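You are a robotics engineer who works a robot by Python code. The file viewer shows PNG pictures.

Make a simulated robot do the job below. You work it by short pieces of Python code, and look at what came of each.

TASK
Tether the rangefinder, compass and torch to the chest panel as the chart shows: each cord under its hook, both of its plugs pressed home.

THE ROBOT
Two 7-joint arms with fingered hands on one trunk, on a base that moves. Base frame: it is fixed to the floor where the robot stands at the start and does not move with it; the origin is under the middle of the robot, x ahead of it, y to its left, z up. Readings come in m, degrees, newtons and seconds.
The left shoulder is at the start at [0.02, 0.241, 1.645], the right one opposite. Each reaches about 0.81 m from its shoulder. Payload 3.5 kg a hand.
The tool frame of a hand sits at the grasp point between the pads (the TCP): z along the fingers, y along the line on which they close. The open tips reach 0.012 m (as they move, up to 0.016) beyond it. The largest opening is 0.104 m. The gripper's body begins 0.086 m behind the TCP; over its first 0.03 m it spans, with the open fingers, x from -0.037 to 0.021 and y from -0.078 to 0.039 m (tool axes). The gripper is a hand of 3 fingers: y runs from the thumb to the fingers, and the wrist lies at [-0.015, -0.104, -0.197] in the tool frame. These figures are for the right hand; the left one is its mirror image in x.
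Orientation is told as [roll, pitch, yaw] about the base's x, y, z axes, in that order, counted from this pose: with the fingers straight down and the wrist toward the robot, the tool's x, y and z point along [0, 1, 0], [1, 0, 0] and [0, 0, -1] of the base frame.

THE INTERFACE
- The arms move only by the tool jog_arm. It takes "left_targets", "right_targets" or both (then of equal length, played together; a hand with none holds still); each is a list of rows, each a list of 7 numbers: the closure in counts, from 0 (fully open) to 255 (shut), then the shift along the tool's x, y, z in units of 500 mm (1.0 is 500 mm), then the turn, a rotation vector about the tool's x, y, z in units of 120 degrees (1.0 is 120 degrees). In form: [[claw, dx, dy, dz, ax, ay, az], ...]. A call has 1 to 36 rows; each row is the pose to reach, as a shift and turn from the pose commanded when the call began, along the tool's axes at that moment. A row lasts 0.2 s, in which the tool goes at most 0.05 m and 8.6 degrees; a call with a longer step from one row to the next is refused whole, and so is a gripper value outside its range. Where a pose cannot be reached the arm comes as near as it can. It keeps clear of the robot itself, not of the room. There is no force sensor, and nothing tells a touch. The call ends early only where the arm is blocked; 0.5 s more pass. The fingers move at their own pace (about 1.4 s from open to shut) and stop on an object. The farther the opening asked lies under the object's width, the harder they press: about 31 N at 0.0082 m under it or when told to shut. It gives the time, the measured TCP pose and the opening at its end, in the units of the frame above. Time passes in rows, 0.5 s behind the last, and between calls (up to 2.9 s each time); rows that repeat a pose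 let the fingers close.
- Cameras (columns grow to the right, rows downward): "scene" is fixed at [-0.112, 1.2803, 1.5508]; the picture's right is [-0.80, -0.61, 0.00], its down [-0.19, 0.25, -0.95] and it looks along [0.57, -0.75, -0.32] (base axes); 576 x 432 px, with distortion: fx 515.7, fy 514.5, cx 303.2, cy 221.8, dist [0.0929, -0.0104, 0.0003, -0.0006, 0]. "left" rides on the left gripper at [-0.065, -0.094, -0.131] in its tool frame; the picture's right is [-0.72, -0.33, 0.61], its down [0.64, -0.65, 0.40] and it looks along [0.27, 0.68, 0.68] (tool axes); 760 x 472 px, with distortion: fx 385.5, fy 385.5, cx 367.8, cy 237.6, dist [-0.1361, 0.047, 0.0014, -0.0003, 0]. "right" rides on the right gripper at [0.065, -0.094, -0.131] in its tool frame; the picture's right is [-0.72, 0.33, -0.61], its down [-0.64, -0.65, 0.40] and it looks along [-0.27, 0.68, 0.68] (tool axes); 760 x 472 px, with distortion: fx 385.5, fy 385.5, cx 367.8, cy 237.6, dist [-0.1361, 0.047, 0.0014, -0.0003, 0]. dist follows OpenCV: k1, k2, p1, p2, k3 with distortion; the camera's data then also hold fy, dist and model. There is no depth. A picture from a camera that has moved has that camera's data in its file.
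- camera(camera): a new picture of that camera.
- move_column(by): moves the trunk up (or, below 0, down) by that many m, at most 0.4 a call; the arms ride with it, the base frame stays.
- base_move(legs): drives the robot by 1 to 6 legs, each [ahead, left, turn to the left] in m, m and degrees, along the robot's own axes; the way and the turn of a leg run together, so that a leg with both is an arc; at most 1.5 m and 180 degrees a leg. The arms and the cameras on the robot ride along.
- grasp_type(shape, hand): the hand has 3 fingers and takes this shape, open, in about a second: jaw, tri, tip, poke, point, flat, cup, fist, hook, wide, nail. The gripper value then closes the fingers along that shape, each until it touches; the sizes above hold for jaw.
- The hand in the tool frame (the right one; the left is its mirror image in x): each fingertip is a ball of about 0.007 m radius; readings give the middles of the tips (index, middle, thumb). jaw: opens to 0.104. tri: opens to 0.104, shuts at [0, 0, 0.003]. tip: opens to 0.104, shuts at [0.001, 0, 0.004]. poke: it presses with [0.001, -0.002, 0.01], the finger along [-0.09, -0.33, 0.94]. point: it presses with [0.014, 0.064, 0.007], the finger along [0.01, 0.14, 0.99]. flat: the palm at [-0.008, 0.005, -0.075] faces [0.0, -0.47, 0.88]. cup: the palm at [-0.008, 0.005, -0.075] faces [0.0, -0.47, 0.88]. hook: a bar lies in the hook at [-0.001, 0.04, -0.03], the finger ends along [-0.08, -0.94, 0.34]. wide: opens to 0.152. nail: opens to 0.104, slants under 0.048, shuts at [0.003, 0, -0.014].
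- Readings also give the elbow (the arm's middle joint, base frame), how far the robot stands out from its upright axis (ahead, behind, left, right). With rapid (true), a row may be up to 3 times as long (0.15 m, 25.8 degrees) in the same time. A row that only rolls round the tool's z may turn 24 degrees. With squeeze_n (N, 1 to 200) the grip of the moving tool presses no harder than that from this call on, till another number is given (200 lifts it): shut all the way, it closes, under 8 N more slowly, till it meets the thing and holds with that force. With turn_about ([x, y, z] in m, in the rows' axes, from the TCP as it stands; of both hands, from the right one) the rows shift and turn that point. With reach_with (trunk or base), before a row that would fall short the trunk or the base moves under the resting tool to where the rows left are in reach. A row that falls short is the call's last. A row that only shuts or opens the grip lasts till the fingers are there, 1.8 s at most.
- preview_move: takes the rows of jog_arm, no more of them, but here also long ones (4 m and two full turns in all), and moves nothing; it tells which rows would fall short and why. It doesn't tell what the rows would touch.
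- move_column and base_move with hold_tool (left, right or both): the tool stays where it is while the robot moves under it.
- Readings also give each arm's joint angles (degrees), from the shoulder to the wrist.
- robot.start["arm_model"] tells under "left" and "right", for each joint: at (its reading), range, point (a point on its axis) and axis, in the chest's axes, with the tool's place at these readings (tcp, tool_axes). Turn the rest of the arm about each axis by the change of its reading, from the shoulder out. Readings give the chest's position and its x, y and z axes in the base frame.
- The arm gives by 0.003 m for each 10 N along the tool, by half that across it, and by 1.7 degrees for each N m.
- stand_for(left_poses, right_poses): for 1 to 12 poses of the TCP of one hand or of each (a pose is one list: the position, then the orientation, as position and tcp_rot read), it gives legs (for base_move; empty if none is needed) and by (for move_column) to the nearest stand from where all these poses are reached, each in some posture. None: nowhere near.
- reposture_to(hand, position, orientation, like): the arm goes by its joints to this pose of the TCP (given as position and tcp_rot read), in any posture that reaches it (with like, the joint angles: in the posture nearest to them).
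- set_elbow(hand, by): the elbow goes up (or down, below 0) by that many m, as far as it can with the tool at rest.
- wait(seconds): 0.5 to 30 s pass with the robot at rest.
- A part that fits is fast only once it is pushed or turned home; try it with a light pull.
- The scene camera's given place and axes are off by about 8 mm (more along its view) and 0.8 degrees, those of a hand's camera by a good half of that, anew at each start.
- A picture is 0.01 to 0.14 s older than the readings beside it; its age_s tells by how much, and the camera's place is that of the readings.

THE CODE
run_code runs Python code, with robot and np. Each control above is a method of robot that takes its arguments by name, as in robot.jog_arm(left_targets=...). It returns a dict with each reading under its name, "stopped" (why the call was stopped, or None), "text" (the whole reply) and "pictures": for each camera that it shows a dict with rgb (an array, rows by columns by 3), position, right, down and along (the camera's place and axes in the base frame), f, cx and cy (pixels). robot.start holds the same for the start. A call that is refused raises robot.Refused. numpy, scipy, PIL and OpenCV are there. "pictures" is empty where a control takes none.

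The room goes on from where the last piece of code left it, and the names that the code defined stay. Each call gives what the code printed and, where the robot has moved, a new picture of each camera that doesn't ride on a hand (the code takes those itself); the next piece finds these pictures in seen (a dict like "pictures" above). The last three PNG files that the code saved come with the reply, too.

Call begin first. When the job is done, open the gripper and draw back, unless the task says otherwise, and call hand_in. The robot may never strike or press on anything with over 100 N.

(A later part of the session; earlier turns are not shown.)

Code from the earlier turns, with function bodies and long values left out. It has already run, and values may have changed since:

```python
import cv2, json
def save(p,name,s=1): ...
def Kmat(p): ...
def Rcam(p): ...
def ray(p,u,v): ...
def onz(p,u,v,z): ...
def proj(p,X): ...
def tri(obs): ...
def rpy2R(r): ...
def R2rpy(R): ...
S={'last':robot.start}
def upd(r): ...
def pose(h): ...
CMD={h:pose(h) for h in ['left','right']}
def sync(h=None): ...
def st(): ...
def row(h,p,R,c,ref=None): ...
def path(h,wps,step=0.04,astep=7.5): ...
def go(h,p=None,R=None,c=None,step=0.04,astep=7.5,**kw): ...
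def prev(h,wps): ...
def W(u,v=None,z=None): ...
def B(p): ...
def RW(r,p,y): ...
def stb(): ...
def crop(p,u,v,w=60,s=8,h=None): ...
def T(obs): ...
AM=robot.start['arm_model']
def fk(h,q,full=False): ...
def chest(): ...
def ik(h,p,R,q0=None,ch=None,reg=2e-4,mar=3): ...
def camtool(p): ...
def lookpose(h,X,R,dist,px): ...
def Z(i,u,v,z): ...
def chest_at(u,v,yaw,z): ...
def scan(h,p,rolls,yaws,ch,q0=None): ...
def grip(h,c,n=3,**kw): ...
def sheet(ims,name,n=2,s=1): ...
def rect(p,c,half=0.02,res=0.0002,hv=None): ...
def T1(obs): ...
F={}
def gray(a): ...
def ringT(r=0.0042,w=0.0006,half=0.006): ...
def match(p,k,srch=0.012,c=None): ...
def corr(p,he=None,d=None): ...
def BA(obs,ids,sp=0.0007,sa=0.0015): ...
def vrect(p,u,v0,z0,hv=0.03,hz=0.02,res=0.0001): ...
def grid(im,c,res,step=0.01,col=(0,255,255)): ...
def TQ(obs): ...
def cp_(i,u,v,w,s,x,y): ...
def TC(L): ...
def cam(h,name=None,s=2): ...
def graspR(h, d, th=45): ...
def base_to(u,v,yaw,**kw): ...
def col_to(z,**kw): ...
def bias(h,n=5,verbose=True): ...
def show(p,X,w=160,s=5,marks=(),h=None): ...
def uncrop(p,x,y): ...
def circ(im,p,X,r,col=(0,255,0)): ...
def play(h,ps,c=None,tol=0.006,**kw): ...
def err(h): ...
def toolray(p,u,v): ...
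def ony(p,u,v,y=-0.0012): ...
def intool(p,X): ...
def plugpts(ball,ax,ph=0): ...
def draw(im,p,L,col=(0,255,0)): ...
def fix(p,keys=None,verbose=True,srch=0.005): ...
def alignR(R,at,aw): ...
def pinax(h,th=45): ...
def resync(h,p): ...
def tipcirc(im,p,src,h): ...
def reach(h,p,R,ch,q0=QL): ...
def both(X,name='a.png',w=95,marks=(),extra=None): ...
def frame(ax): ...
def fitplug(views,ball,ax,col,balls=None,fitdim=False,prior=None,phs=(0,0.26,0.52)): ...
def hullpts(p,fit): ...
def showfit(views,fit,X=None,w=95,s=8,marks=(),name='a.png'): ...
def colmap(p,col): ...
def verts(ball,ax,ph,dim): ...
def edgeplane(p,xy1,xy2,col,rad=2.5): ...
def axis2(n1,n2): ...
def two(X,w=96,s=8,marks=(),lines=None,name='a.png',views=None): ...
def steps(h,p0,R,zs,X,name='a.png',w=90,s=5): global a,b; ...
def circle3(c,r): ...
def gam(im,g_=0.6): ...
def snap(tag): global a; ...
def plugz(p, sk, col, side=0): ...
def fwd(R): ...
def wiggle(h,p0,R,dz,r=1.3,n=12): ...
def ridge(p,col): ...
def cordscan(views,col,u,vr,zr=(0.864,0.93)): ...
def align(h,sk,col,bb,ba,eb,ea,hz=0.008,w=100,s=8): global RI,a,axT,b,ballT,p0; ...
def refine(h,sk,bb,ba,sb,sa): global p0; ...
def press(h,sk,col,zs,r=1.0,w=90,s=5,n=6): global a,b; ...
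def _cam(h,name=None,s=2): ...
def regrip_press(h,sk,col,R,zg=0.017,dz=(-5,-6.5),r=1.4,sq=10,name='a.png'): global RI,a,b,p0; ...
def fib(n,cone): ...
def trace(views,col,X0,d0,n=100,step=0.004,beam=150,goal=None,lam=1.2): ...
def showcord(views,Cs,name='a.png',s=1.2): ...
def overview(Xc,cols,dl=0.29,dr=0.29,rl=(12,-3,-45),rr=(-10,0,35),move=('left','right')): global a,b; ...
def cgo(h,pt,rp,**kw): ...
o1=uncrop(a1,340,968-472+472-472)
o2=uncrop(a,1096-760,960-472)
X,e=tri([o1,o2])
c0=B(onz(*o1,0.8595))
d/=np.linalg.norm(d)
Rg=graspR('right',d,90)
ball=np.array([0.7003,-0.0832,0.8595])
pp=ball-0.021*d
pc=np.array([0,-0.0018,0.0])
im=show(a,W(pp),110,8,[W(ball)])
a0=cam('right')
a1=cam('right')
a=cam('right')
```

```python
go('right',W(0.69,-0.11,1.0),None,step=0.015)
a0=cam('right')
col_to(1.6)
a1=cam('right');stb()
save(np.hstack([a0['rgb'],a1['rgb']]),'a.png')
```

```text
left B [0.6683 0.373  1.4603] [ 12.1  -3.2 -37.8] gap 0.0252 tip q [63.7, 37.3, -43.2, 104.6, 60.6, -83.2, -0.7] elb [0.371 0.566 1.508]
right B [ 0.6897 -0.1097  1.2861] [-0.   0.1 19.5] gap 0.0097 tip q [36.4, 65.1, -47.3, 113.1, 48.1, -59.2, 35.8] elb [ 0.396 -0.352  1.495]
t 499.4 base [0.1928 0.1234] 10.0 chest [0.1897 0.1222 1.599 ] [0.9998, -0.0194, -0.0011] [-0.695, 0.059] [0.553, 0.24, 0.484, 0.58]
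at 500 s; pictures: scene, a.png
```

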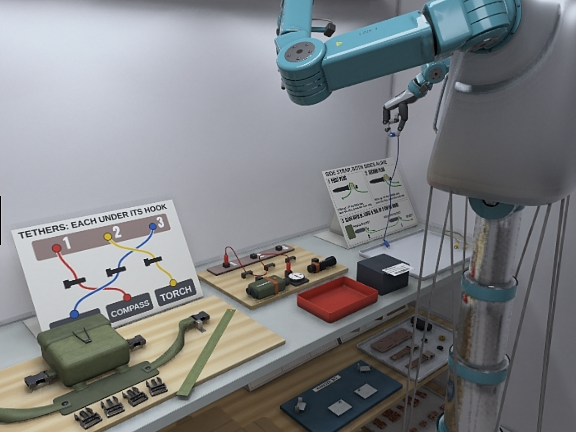

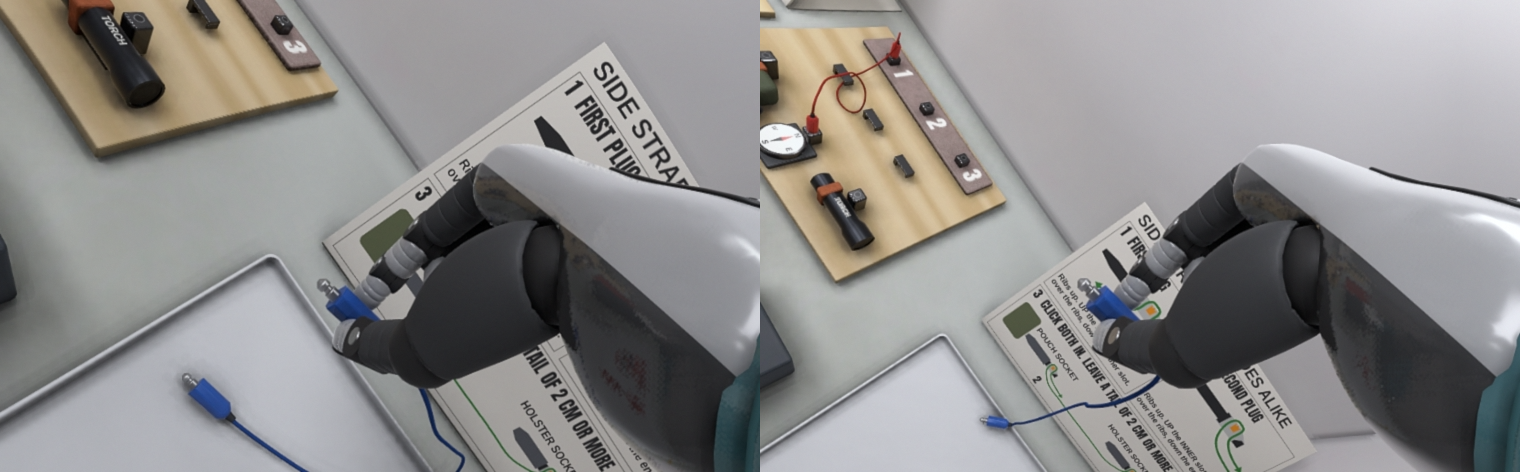

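```python
go('right',W(0.69,-0.08,1.45),None,step=0.02)
s3=W(F['s3']);s2=W(F['s2']);rf=W(F['rf']);to=W(F['to'])
qL=[83.1, 30.2, -70.0, 83.5, 63.6, -61.3, 0.6];qR=[101.8, 25.9, -98.0, 84.5, 67.3, -56.3, 32.1]
print(AM['left']['range'],AM['right']['range'])
for st_ in [(0.195,0.12,10),(0.195,0.12,0),(0.195,0.18,0),(0.195,0.2,-5),(0.195,0.28,3)]:
  for z in (1.21,1.28):
    ch=chest_at(*st_,z);out=[]
    for h,X,R in [('left',s3+[0,0,0.018],RW(45,0,-60)),('left',s3+[0,0,0.018],RW(45,0,-70)),('right',W(0.815,0.27,0.877),RW(0,0,90)),('right',rf+[0,0,0.018],RW(-45,0,55)),('right',lookpose('right',s3,RW(-22,-18,55),0.27,(210,150)),RW(-22,-18,55))]:
        q,e1,e2,pts=ik(h,X,R,qL if h=='left' else qR,ch);out.append((round(e1,3),int(q[3]),round(B(pts[3])[1],2)))
    print(st_,z,out)
```

```text
[[-66.0, 170.0], [-23.0, 147.0], [-147.0, 147.0], [2.0, 144.0], [-164.0, 164.0], [-115.0, 115.0], [-172.0, 172.0]] [[-66.0, 170.0], [-23.0, 147.0], [-147.0, 147.0], [2.0, 144.0], [-164.0, 164.0], [-115.0, 115.0], [-172.0, 172.0]]
(0.195, 0.12, 10) 1.21 [(np.float64(0.018), 11, np.float64(0.28)), (np.float64(0.017), 11, np.float64(0.3)), (np.float64(0.016), 11, np.float64(0.03)), (np.float64(0.023), 51, np.float64(0.07)), (np.float64(0.0), 69, np.float64(-0.22))]
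(0.195, 0.12, 10) 1.28 [(np.float64(0.048), 11, np.float64(0.29)), (np.float64(0.047), 11, np.float64(0.3)), (np.float64(0.033), 11, np.float64(0.02)), (np.float64(0.034), 44, np.float64(0.06)), (np.float64(0.0), 56, np.float64(-0.19))]
(0.195, 0.12, 0) 1.21 [(np.float64(0.0), 40, np.float64(0.35)), (np.float64(0.0), 41, np.float64(0.36)), (np.float64(0.038), 13, np.float64(0.01)), (np.float64(0.053), 58, np.float64(0.01)), (np.float64(0.0), 49, np.float64(-0.18))]
(0.195, 0.12, 0) 1.28 [(np.float64(0.012), 11, np.float64(0.28)), (np.float64(0.012), 11, np.float64(0.29)), (np.float64(0.056), 11, np.float64(0.01)), (np.float64(0.065), 51, np.float64(0.01)), (np.float64(0.0), 25, np.float64(-0.12))]
(0.195, 0.18, 0) 1.21 [(np.float64(0.001), 12, np.float64(0.31)), (np.float64(0.0), 22, np.float64(0.35)), (np.float64(0.025), 11, np.float64(0.05)), (np.float64(0.023), 58, np.float64(0.07)), (np.float64(0.0), 51, np.float64(-0.16))]
(0.195, 0.18, 0) 1.28 [(np.float64(0.029), 11, np.float64(0.31)), (np.float64(0.027), 11, np.float64(0.32)), (np.float64(0.042), 11, np.float64(0.05)), (np.float64(0.032), 50, np.float64(0.07)), (np.float64(0.0), 30, np.float64(-0.1))]
(0.195, 0.2, -5) 1.21 [(np.float64(0.0), 34, np.float64(0.36)), (np.float64(0.0), 38, np.float64(0.39)), (np.float64(0.032), 11, np.float64(0.06)), (np.float64(0.028), 61, np.float64(0.06)), (np.float64(0.0), 36, np.float64(-0.11))]
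(0.195, 0.2, -5) 1.28 [(np.float64(0.018), 11, np.float64(0.32)), (np.float64(0.015), 11, np.float64(0.33)), (np.float64(0.049), 11, np.float64(0.05)), (np.float64(0.037), 53, np.float64(0.07)), (np.float64(0.008), 11, np.float64(-0.05))]
(0.195, 0.28, 3) 1.21 [(np.float64(0.047), 23, np.float64(0.41)), (np.float64(0.043), 20, np.float64(0.41)), (np.float64(0.004), 11, np.float64(0.11)), (np.float64(0.0), 77, np.float64(0.13)), (np.float64(0.0), 53, np.float64(-0.1))]
(0.195, 0.28, 3) 1.28 [(np.float64(0.075), 19, np.float64(0.41)), (np.float64(0.072), 16, np.float64(0.41)), (np.float64(0.02), 11, np.float64(0.1)), (np.float64(0.0), 64, np.float64(0.14)), (np.float64(0.0), 34, np.float64(-0.06))]
at 505 s; pictures: scene
```

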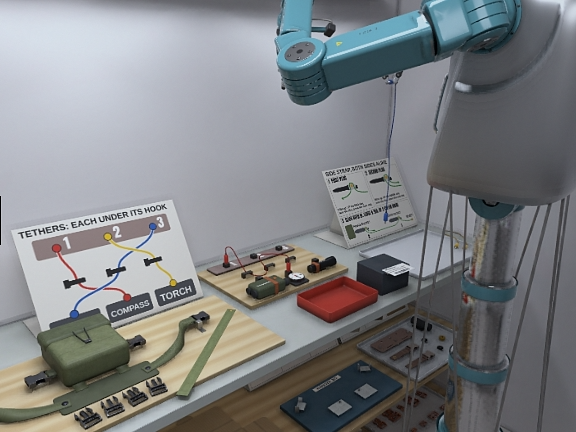

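```python
RL=RW(45,0,-60)
ch=chest_at(0.195,0.14,-5,1.6)
for X in [(0.68,0.15,1.05),(0.65,0.15,1.05),(0.62,0.15,1.05),(0.62,0.2,1.08)]:
    q,e1,e2,pts=ik('left',W(X),RL,qL,ch);print(X,q.round(0),round(e1,4),B(pts[3]).round(2))
for X in [(0.62,0.17,1.48),(0.66,0.17,1.46)]:
    q,e1,e2,pts=ik('right',W(X),RW(0,0,25),None,ch);print(X,q.round(0),round(e1,4),B(pts[3]).round(2))
print(prev('left',[(W(0.56,0.36,1.12),RW(45,0,-45))]))
```

```text
(0.68, 0.15, 1.05) [ 40.  10. -97.  61. -24. -46.  46.] 0.0 [0.43 0.38 1.37]
(0.65, 0.15, 1.05) [  39.   12. -100.   68.  -24.  -52.   47.] 0.0 [0.42 0.39 1.36]
(0.62, 0.15, 1.05) [  38.   13. -102.   74.  -25.  -57.   48.] 0.0 [0.42 0.4  1.36]
(0.62, 0.2, 1.08) [ 37.  25. -97.  88. -26. -58.  42.] 0.0 [0.41 0.46 1.37]
(0.62, 0.17, 1.48) [ 77.   5. -61. 103.  50. -98.  51.] 0.0 [ 0.49 -0.13  1.54]
(0.66, 0.17, 1.46) [ 75.   5. -62.  94.  47. -92.  45.] 0.0 [ 0.49 -0.13  1.54]
every row is in reach
left fingertips at the last pose, as now bent (base frame): [[0.631, 0.232, 1.118], [0.593, 0.234, 1.16], [0.609, 0.264, 1.119]]
at 507 s; pictures: scene
```

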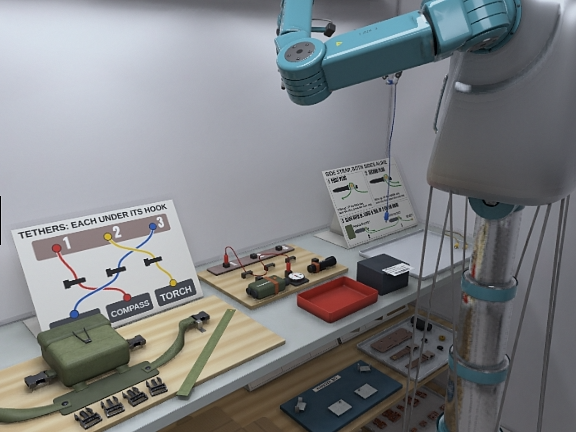

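```python
go('left',W(0.58,0.36,1.12),RW(45,0,-45),c=170)
go('right',W(0.70,0.10,1.46),RW(0,0,30),step=0.015)
base_to(0.195,0.14,-5)
go('left',W(0.615,0.16,1.07),RL)
go('right',W(0.69,0.06,1.46),RW(0,0,25),step=0.012)
go('right',W(0.69,0.215,1.46),RW(0,0,25),step=0.01)
upd(robot.wait(seconds=6))
b=cam('left');a=cam('right');stb()
both(W(0.68,0.2,1.05))
```

```text
left B [0.6146 0.163  1.0713] [ 45.   0. -60.] gap 0.0359 tip q [15.4, 14.8, -65.4, 81.5, -35.6, -47.1, 18.4] elb [0.329 0.419 1.317]
right B [0.6917 0.2159 1.4595] [ 0.   0.  24.7] gap 0.0086 tip q [80.5, -4.5, -65.7, 76.4, 48.2, -84.5, 42.0] elb [ 0.492 -0.079  1.563]
t 528.6 base [0.1954 0.1395] -5.1 chest [0.1923 0.1406 1.6003] [0.9606, -0.2778, -0.0009] [-0.693, 0.061] [0.538, 0.24, 0.366, 0.298]
at 529 s; pictures: scene, a.png
```

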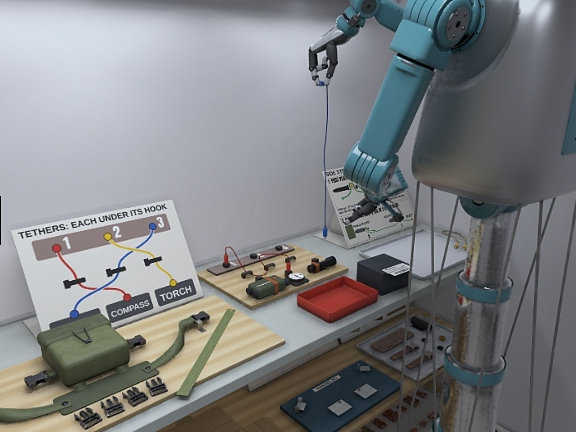

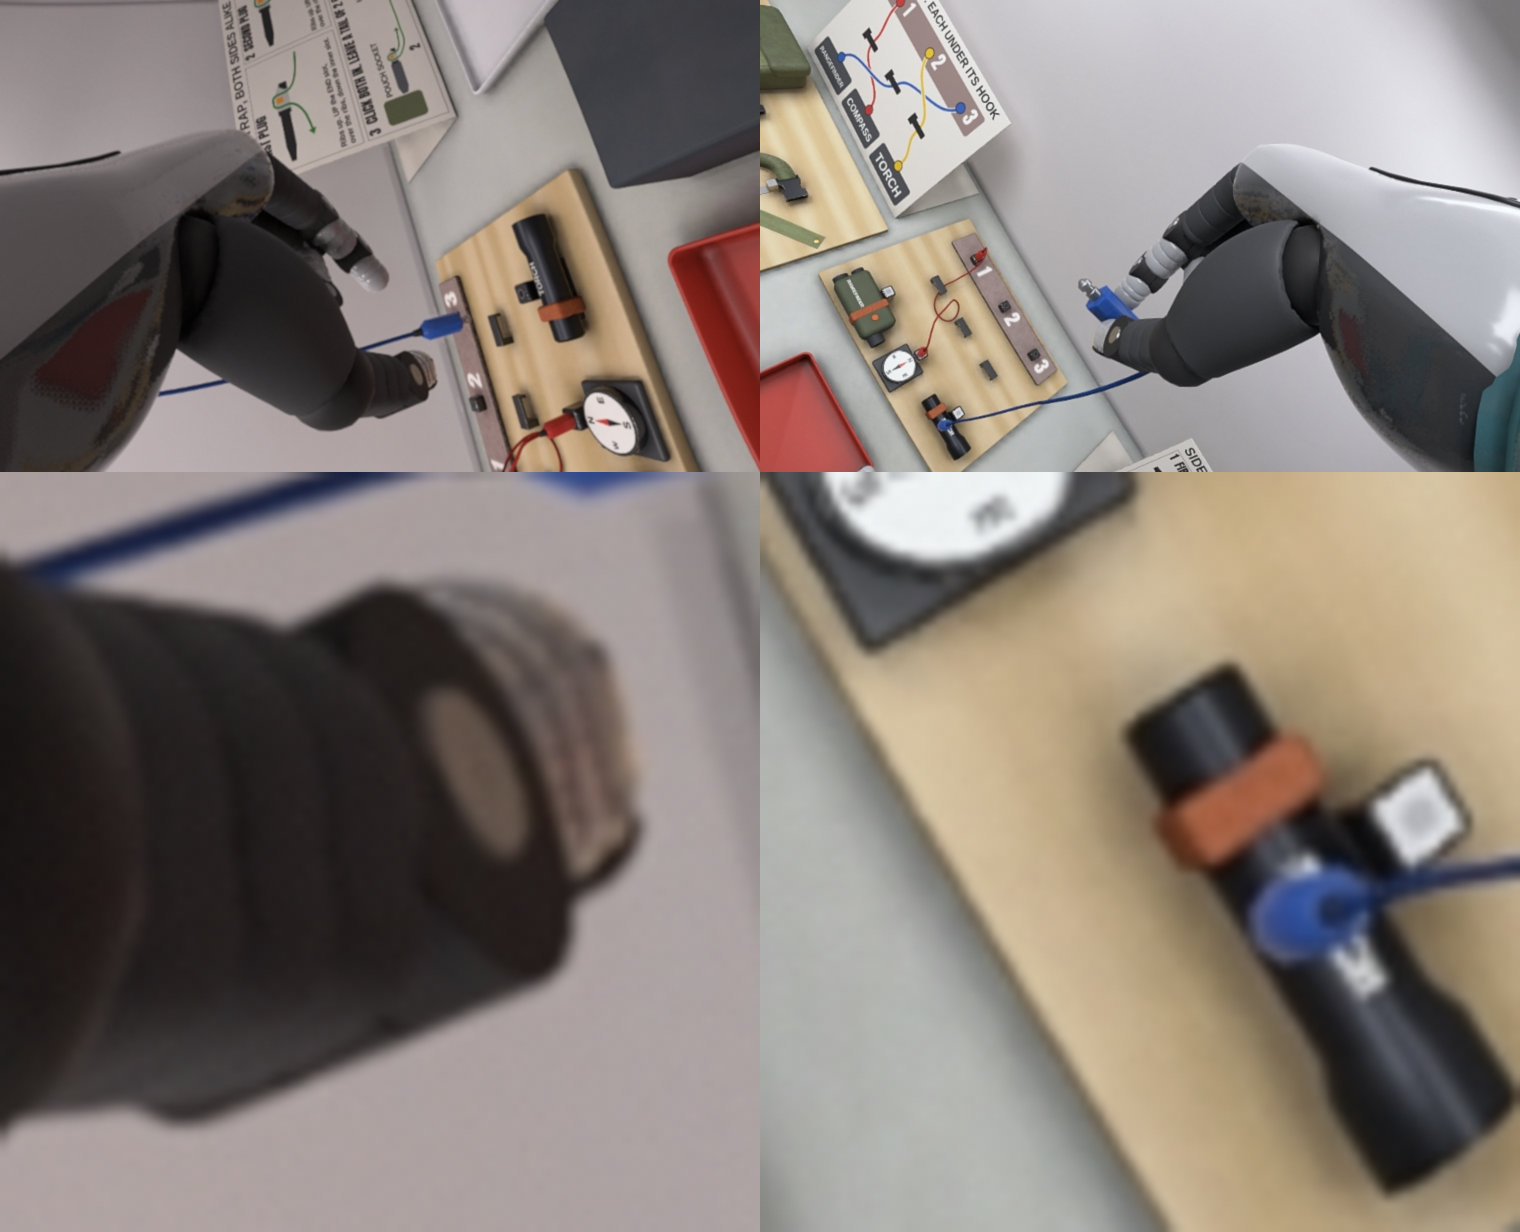

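```python
def blob(p,col,uv,w=22):
    m=colmap(p,col);u0,v0=int(uv[0]),int(uv[1]);sub=m[v0-w:v0+w+1,u0-w:u0+w+1];mk=(sub>0.5*sub.max()).astype('u1');mk=cv2.morphologyEx(mk,cv2.MORPH_OPEN,np.ones((5,5),'u1'))
    yy,xx=np.nonzero(mk);return np.array([xx.mean()+u0-w,yy.mean()+v0-w])
for i in range(5):
    b=cam('left');a=cam('right');ub=blob(b,'blue',(441,326),30);ua=blob(a,'blue',(185,426),14);X,e=tri([(b,*ub),(a,*ua)]);print(ub.round(1),ua.round(1),B(X),e,S['last']['right_finger_gap'])
    upd(robot.wait(seconds=0.7))
two(X,w=96,s=8)
```

```text
[440.7 326.7] [182.6 425.1] [0.7029 0.1745 1.0083] [0.0001 0.0001] 0.0086
[440.8 326.7] [182.6 425.1] [0.7029 0.1745 1.0082] [0.0001 0.0001] 0.0086
[440.7 326.8] [182.6 425.1] [0.7029 0.1745 1.0083] [0.0001 0.0001] 0.0086
[440.7 326.8] [182.2 424.6] [0.7028 0.1749 1.0083] [0.0005 0.0005] 0.0086
[440.7 326.7] [182.2 424.6] [0.7028 0.1749 1.0083] [0.0005 0.0005] 0.0086
at 532 s; pictures: scene, a.png
```

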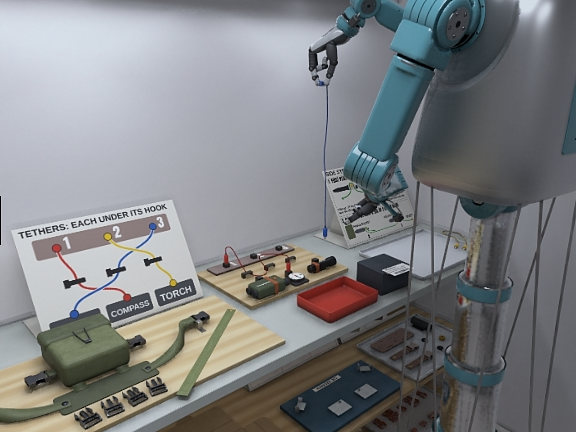

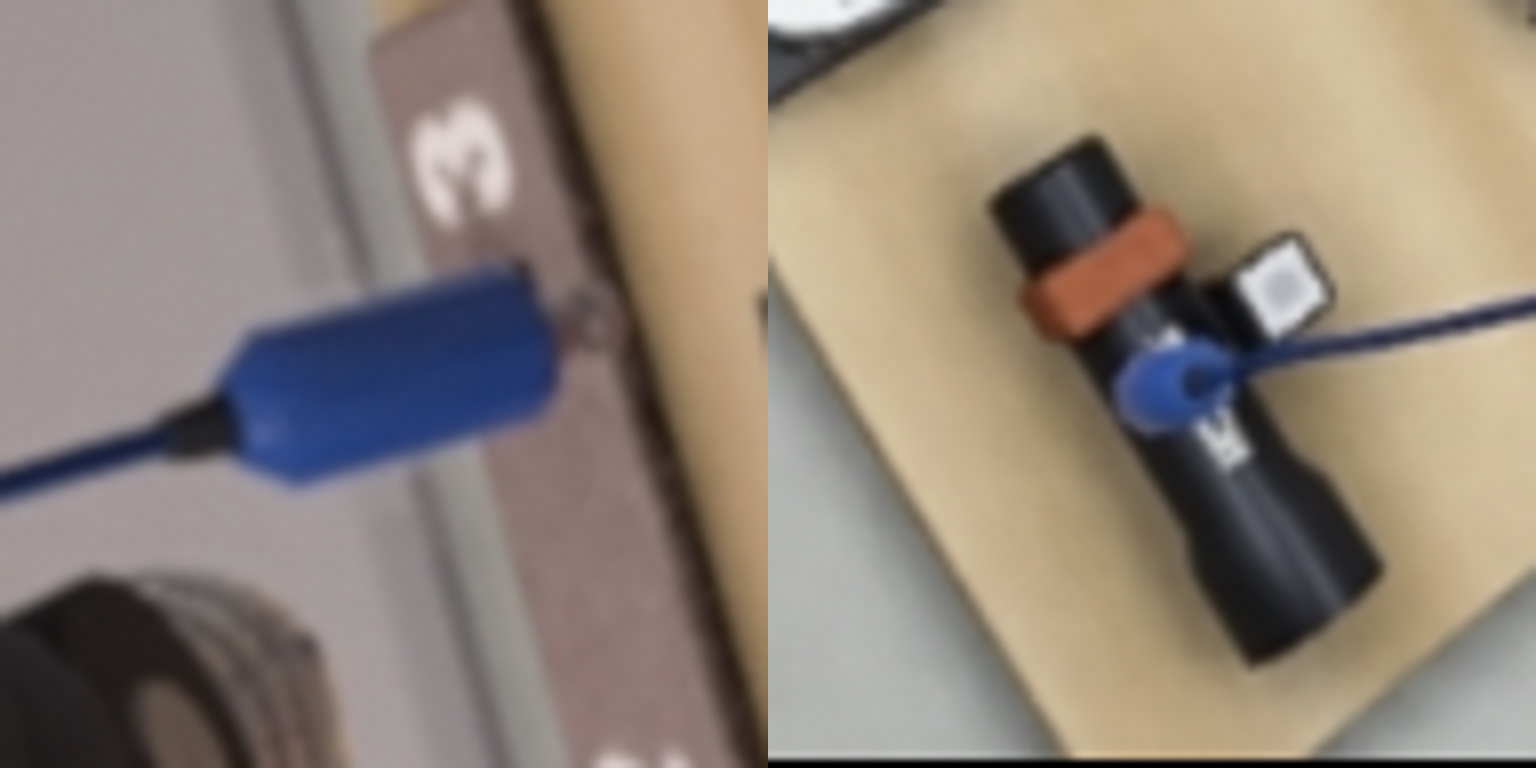

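```python
pc=np.array([0,-0.0018,0.004]);Xp=X.copy()
tgt=Xp+[0,0,0.001]-RL@pc
go('left',tgt-fwd(RL)*0.05,RL,step=0.015,c=185)
go('left',tgt-fwd(RL)*0.02,RL,step=0.008)
b=cam('left');a=cam('right')
ub=blob(b,'blue',proj(b,Xp)[0],40);ua=blob(a,'blue',proj(a,Xp)[0],14);X,e=tri([(b,*ub),(a,*ua)]);print(B(X),e,intool(b,X),err('left'))
ib=show(b,X,128,6,[X]);ia=show(a,X,96,8,[X]);tipcirc(ia,a,b,'left');tipcirc(ib,b,b,'left');save(np.hstack([ib,ia]),'a.png')
```

```text
[0.7035 0.1731 1.0059] [0.0012 0.0012] [0.011  0.0037 0.0194] [-0.9  3.6 -0.3]
at 535 s; pictures: scene, a.png
```

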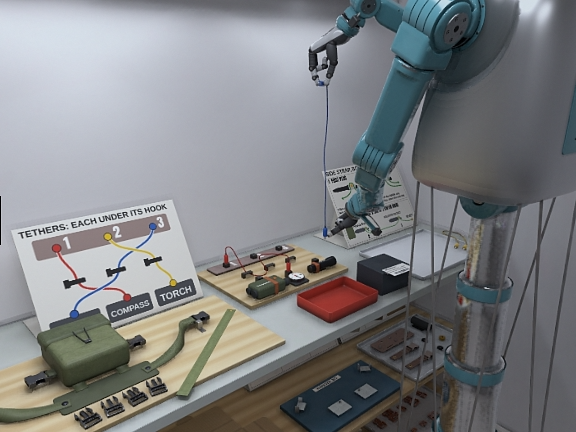

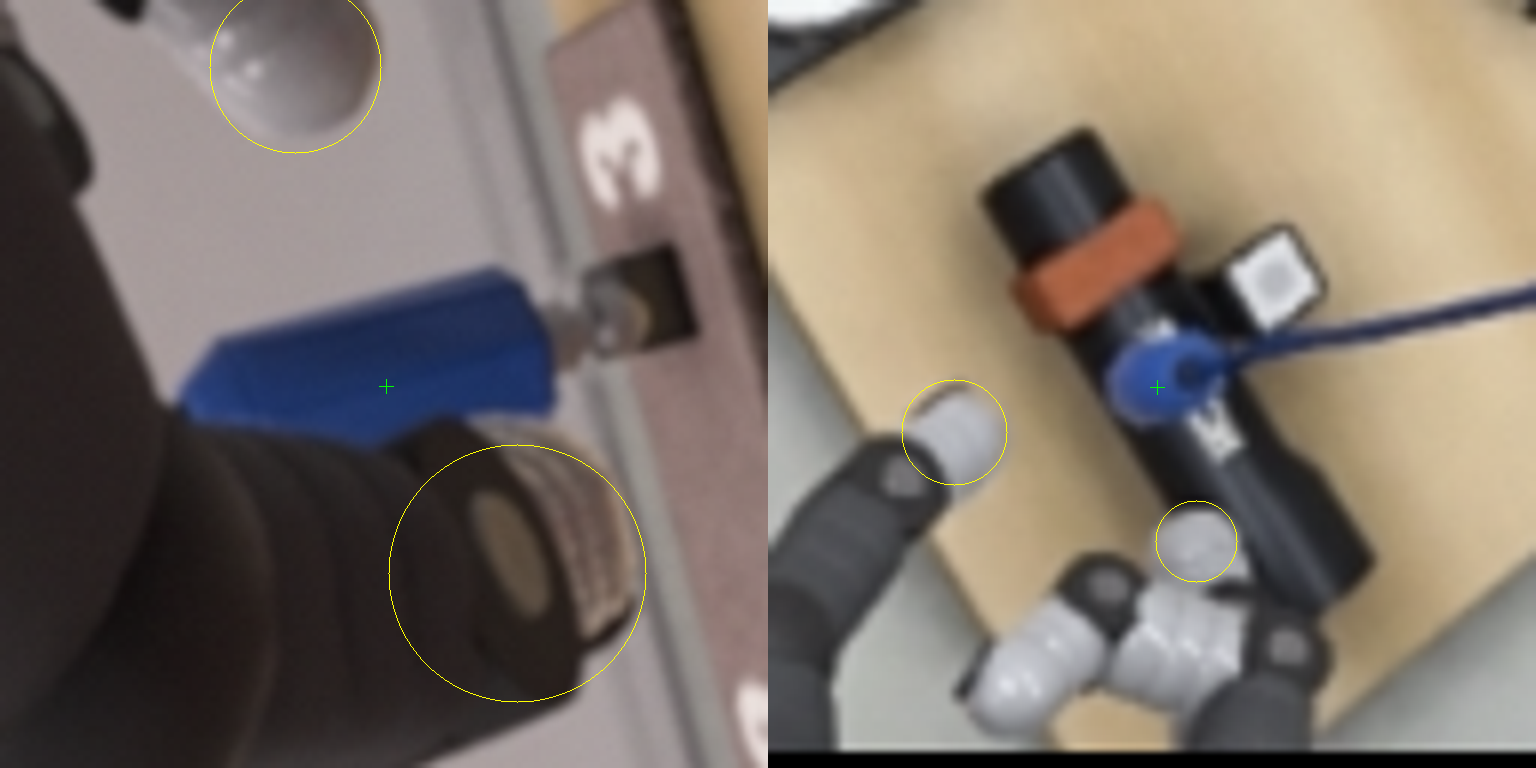

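```python
Xp=np.array([X[0],X[1],1.0080]);resync('left',b);pc0=np.array([0,-0.0005,0.004])
go('left',Xp+[0,0,0.0005]-RL@pc0,RL,step=0.005)
b=cam('left');a=cam('right')
ib=show(b,Xp,128,6,[Xp]);ia=show(a,Xp,64,12,[Xp]);tipcirc(ia,a,b,'left');tipcirc(ib,b,b,'left');save(np.hstack([ib,ia]),'a.png');print(intool(b,Xp),err('left'))
```

```text
[-0.0001 -0.0039  0.0036] [ 2.  -2.8 -0.7]
at 537 s; pictures: scene, a.png
```

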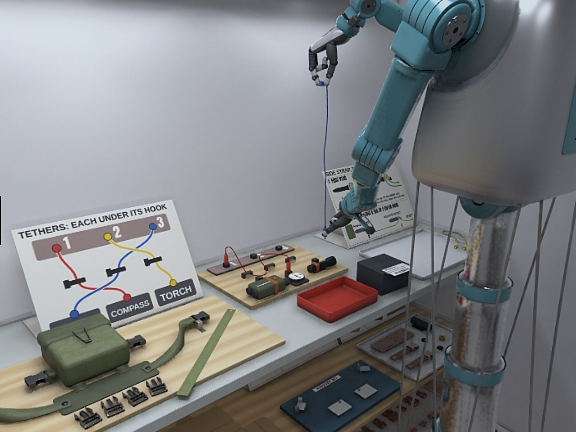

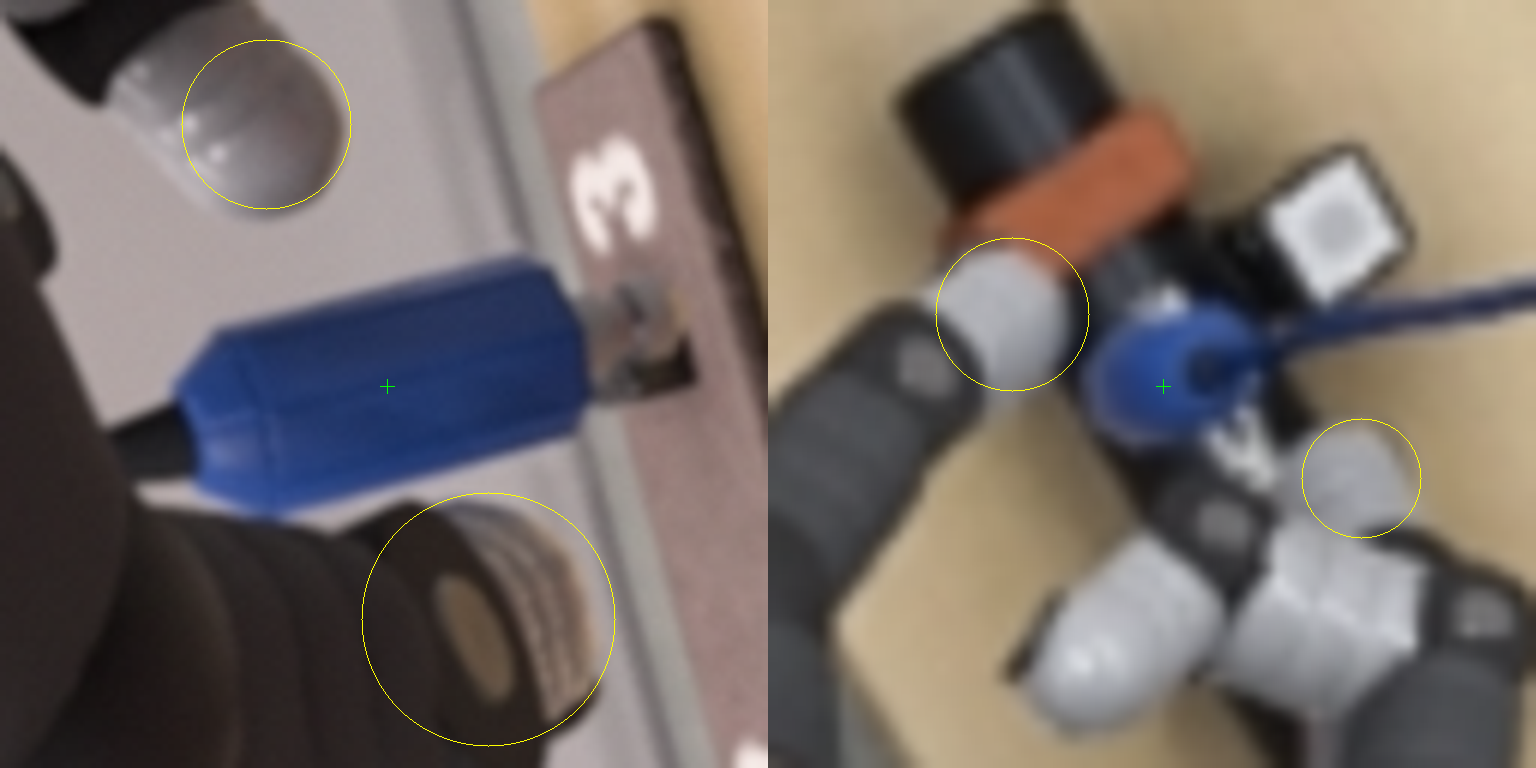

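```python
go('left',CMD['left'][0]+RL@np.array([0,-0.0028,0])+fwd(RL)*0.0008,RL,step=0.003)
grip('left',255,6,squeeze_n=10)
b=cam('left');a=cam('right');Xq=b['tcp'][0]+b['tcp'][1]@pc0
ib=show(b,Xq,128,6,[Xq]);ia=show(a,Xq,64,12,[Xq]);tipcirc(ia,a,b,'left');tipcirc(ib,b,b,'left');save(np.hstack([ib,ia]),'a.png');stb()
```

```text
left gap 0.0 [[-0.0014, 0.0058, 0.0037], [0.0096, -0.0038, -0.0475], [0.0005, -0.0072, 0.0037]]
left B [0.7002 0.1715 1.0124] [ 45.   0. -60.] gap 0.0 tip q [26.4, 1.6, -61.6, 41.1, -50.6, -25.0, 37.6] elb [0.375 0.347 1.336]
right B [0.6917 0.2159 1.4595] [ 0.   0.  24.7] gap 0.0086 tip q [80.5, -4.5, -65.7, 76.4, 48.2, -84.5, 42.0] elb [ 0.491 -0.08   1.563]
t 539.7 base [0.1954 0.1395] -5.1 chest [0.1923 0.1406 1.6003] [0.9606, -0.2778, -0.0009] [-0.693, 0.061] [0.538, 0.24, 0.305, 0.298]
at 540 s; pictures: scene, a.png
```

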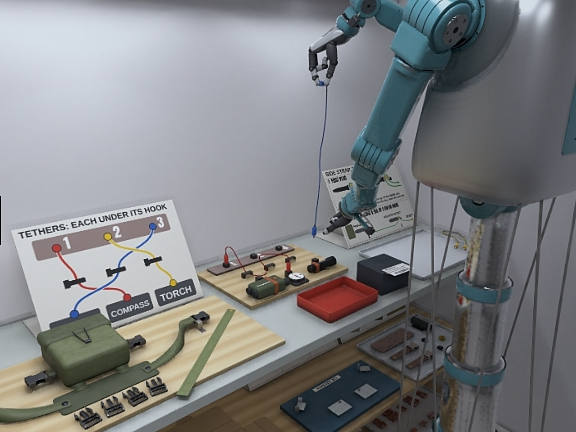

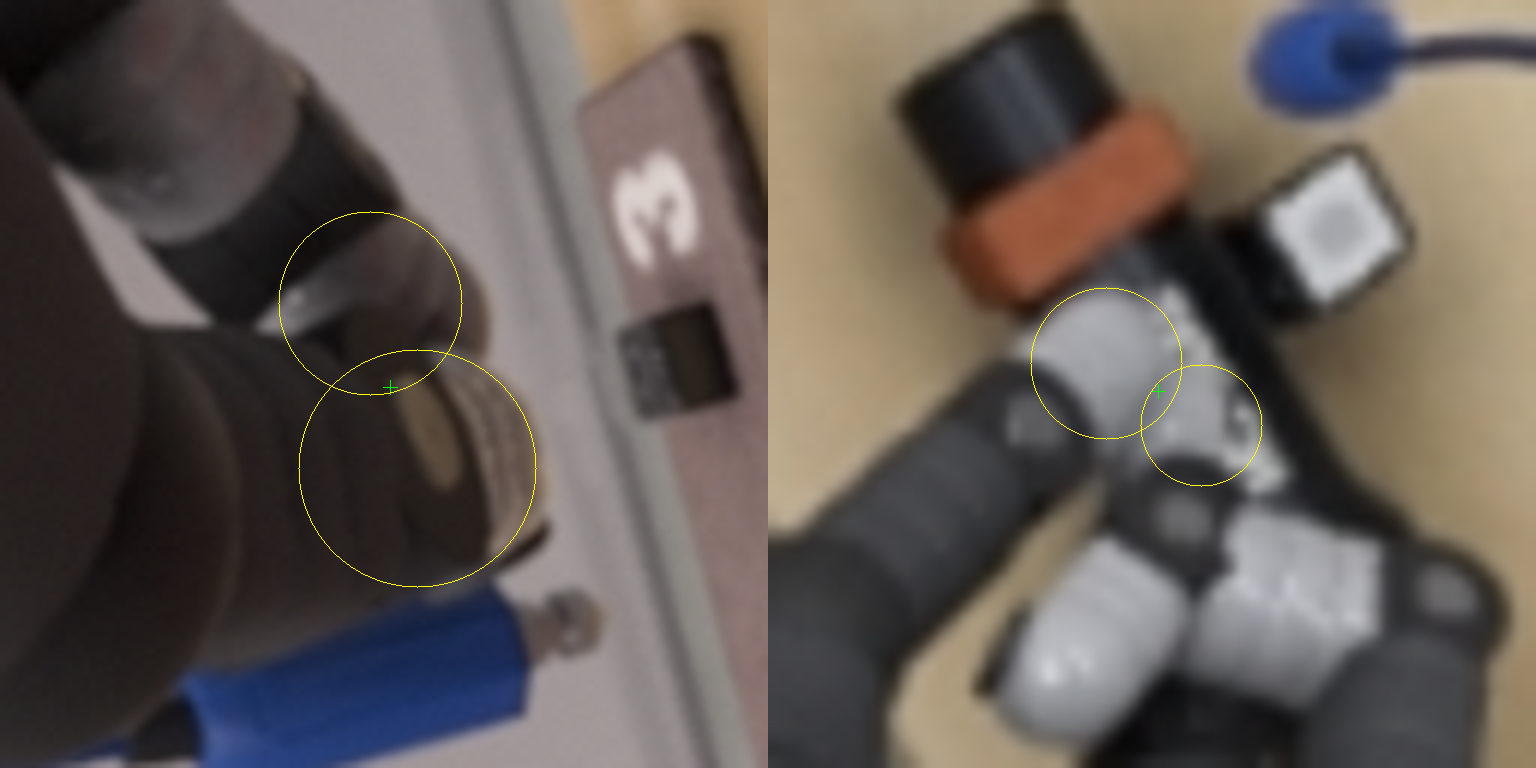

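```python
pL=CMD['left'][0].copy()
go('left',pL-fwd(RL)*0.025,RL,step=0.006,c=185)
upd(robot.wait(seconds=8))
for i in range(3):
    b=cam('left');a=cam('right')
    ub=blob(b,'blue',proj(b,Xp)[0],40);ua=blob(a,'blue',proj(a,Xp)[0],14);X,e=tri([(b,*ub),(a,*ua)]);print(B(X),e,intool(b,X),ua.round(1));upd(robot.wait(seconds=0.6))
ib=show(b,X,128,6,[X]);ia=show(a,X,96,8,[X]);tipcirc(ia,a,b,'left');tipcirc(ib,b,b,'left');save(np.hstack([ib,ia]),'a.png')
```

```text
code115:3: RuntimeWarning: Mean of empty slice.
  yy,xx=np.nonzero(mk);return np.array([xx.mean()+u0-w,yy.mean()+v0-w])
numpy/_core/_methods.py:144: RuntimeWarning: invalid value encountered in scalar divide
  ret = ret.dtype.type(ret / rcount)
[nan nan nan] [nan nan] [nan nan nan] [183.7 418.7]
[nan nan nan] [nan nan] [nan nan nan] [183.8 419. ]
[nan nan nan] [nan nan] [nan nan nan] [183.8 419. ]
Traceback (most recent call last):
  File "code119", line 7, in <module>
    ib=show(b,X,128,6,[X]);ia=show(a,X,96,8,[X]);tipcirc(ia,a,b,'left');tipcirc(ib,b,b,'left');save(np.hstack([ib,ia]),'a.png')
  File "code29", line 17, in show
    uv=proj(p,X)[0];im,(u0,v0)=crop(p,uv[0],uv[1],w,s,h);im=np.array(im)
                               ~~~~^^^^^^^^^^^^^^^^^^^^^
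  File "code8", line 4, in crop
    im=Image.fromarray(p['rgb']); u0,v0=int(round(u-w/2)),int(round(v-h/2))
                                            ~~~~~^^^^^^^
ValueError: cannot convert float NaN to integer
at 555 s; pictures: scene
```

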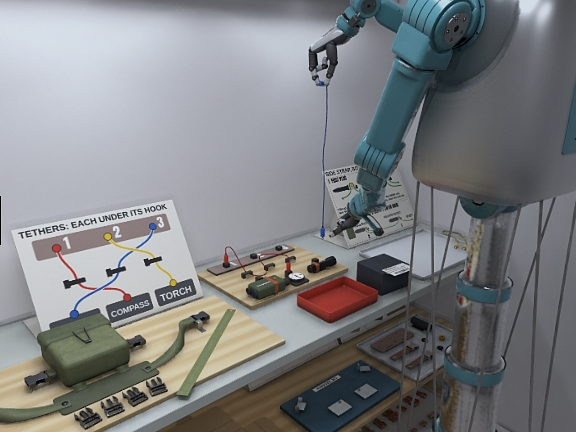

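```python
X=onz(a,*ua,1.0080);print(B(X),intool(b,X))
def cmove(h,pic,X,pcx,step=0.005):
    dlt=X-(pic['tcp'][0]+pic['tcp'][1]@pcx);go(h,CMD[h][0]+dlt,None,step=step);return B(dlt)*1000
print(cmove('left',b,X-fwd(RL)*0.018,pc0))
go('left',CMD['left'][0]+fwd(RL)*0.020,RL,step=0.005)
grip('left',200,3)
b=cam('left');a=cam('right')
ua=blob(a,'blue',proj(a,X)[0],14);X=onz(a,*ua,1.0080);print(B(X),intool(b,X))
ib=show(b,X,128,6,[X]);ia=show(a,X,48,16,[X]);tipcirc(ia,a,b,'left');tipcirc(ib,b,b,'left');save(np.hstack([ib,ia]),'a.png')
```

```text
[0.708  0.1803 1.008 ] [ 0.0222 -0.0038  0.0276]
[10.7424 10.054  -0.9716]
left gap 0.0213 [[-0.0001, 0.0194, 0.0041], [0.0087, -0.0039, -0.047], [0.0, -0.0193, 0.0026]]
[0.7065 0.1807 1.008 ] [-0.0018 -0.0014  0.0021]
at 559 s; pictures: scene, a.png
```

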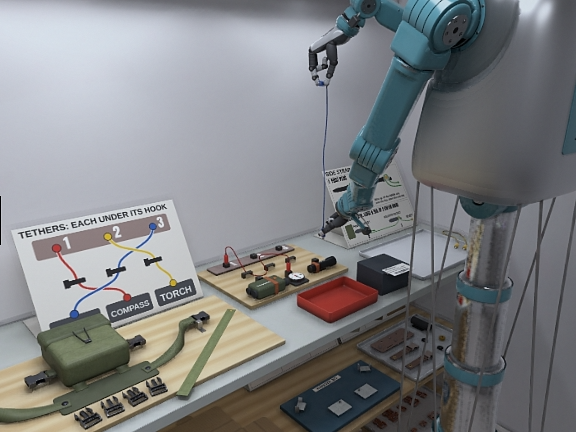

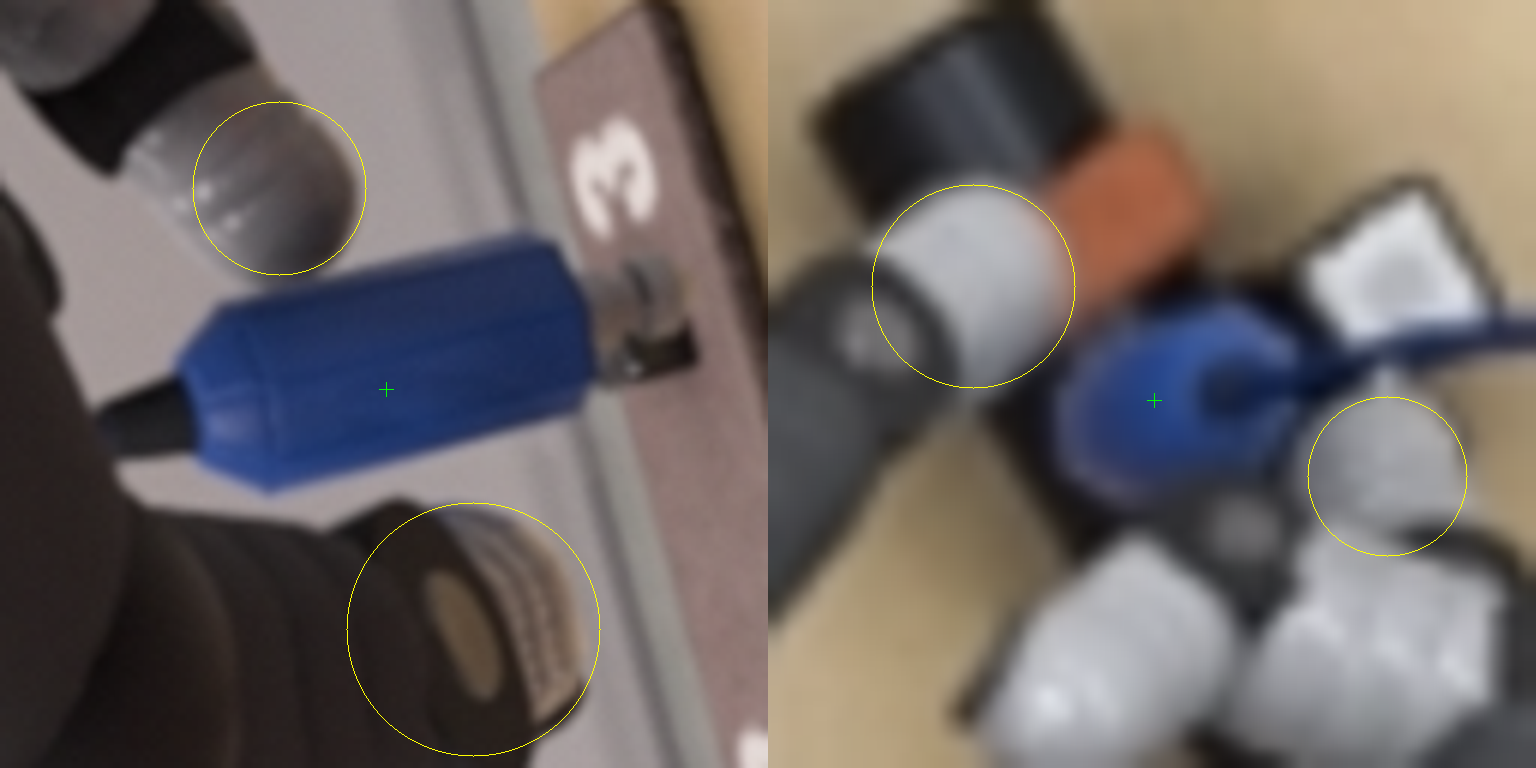

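```python
grip('left',255,6,squeeze_n=4)
def look2(h,w1=128,w2=64):
    global a,b
    b=cam('left');a=cam('right');own,oth=(b,a) if h=='left' else (a,b);Xq=own['tcp'][0]+own['tcp'][1]@pc0
    i1=show(own,Xq,w1,768//w1,[Xq]);i2=show(oth,Xq,w2,768//w2,[Xq]);tipcirc(i1,own,own,h);tipcirc(i2,oth,own,h);save(np.hstack([i1,i2]),'a.png')
look2('left')
```

```text
left gap 0.0068 [[-0.0009, 0.0108, 0.0043], [0.0089, -0.0034, -0.0553], [0.0, -0.0131, 0.0032]]
at 562 s; pictures: scene, a.png
```

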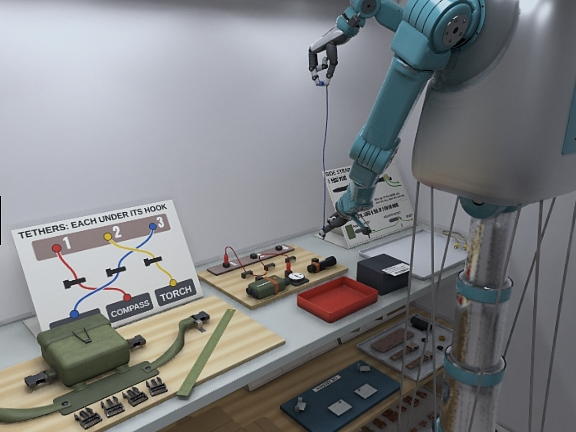

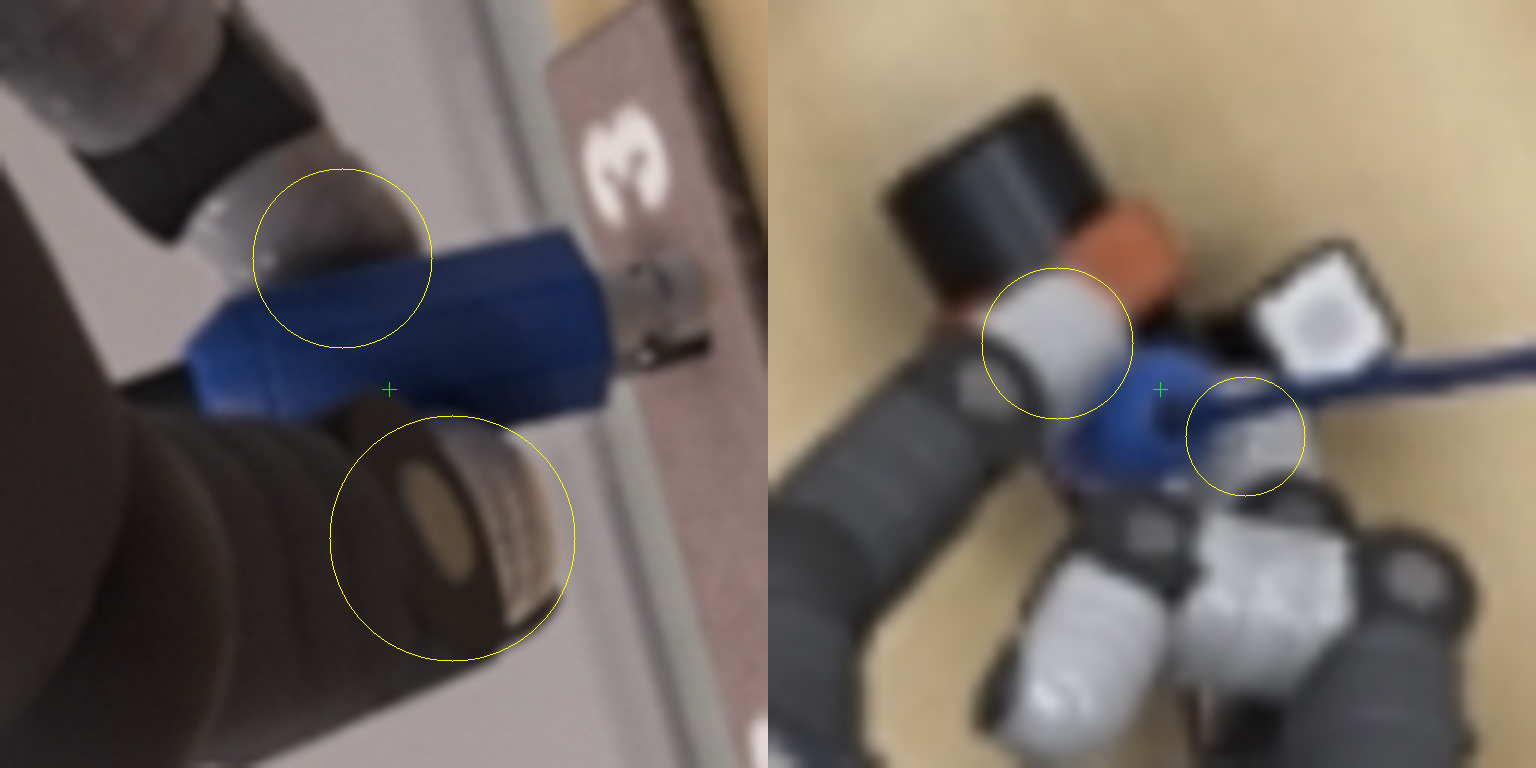

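```python
grip('left',255,4,squeeze_n=7)
grip('left',255,4,squeeze_n=10)
look2('left')
```

```text
left gap 0.0053 [[-0.0008, 0.0102, 0.0045], [0.0091, -0.003, -0.0584], [0.0, -0.0131, 0.0032]]
left gap 0.0055 [[-0.0008, 0.0102, 0.0045], [0.0091, -0.003, -0.0584], [0.0001, -0.0113, 0.0033]]
at 564 s; pictures: scene, a.png
```

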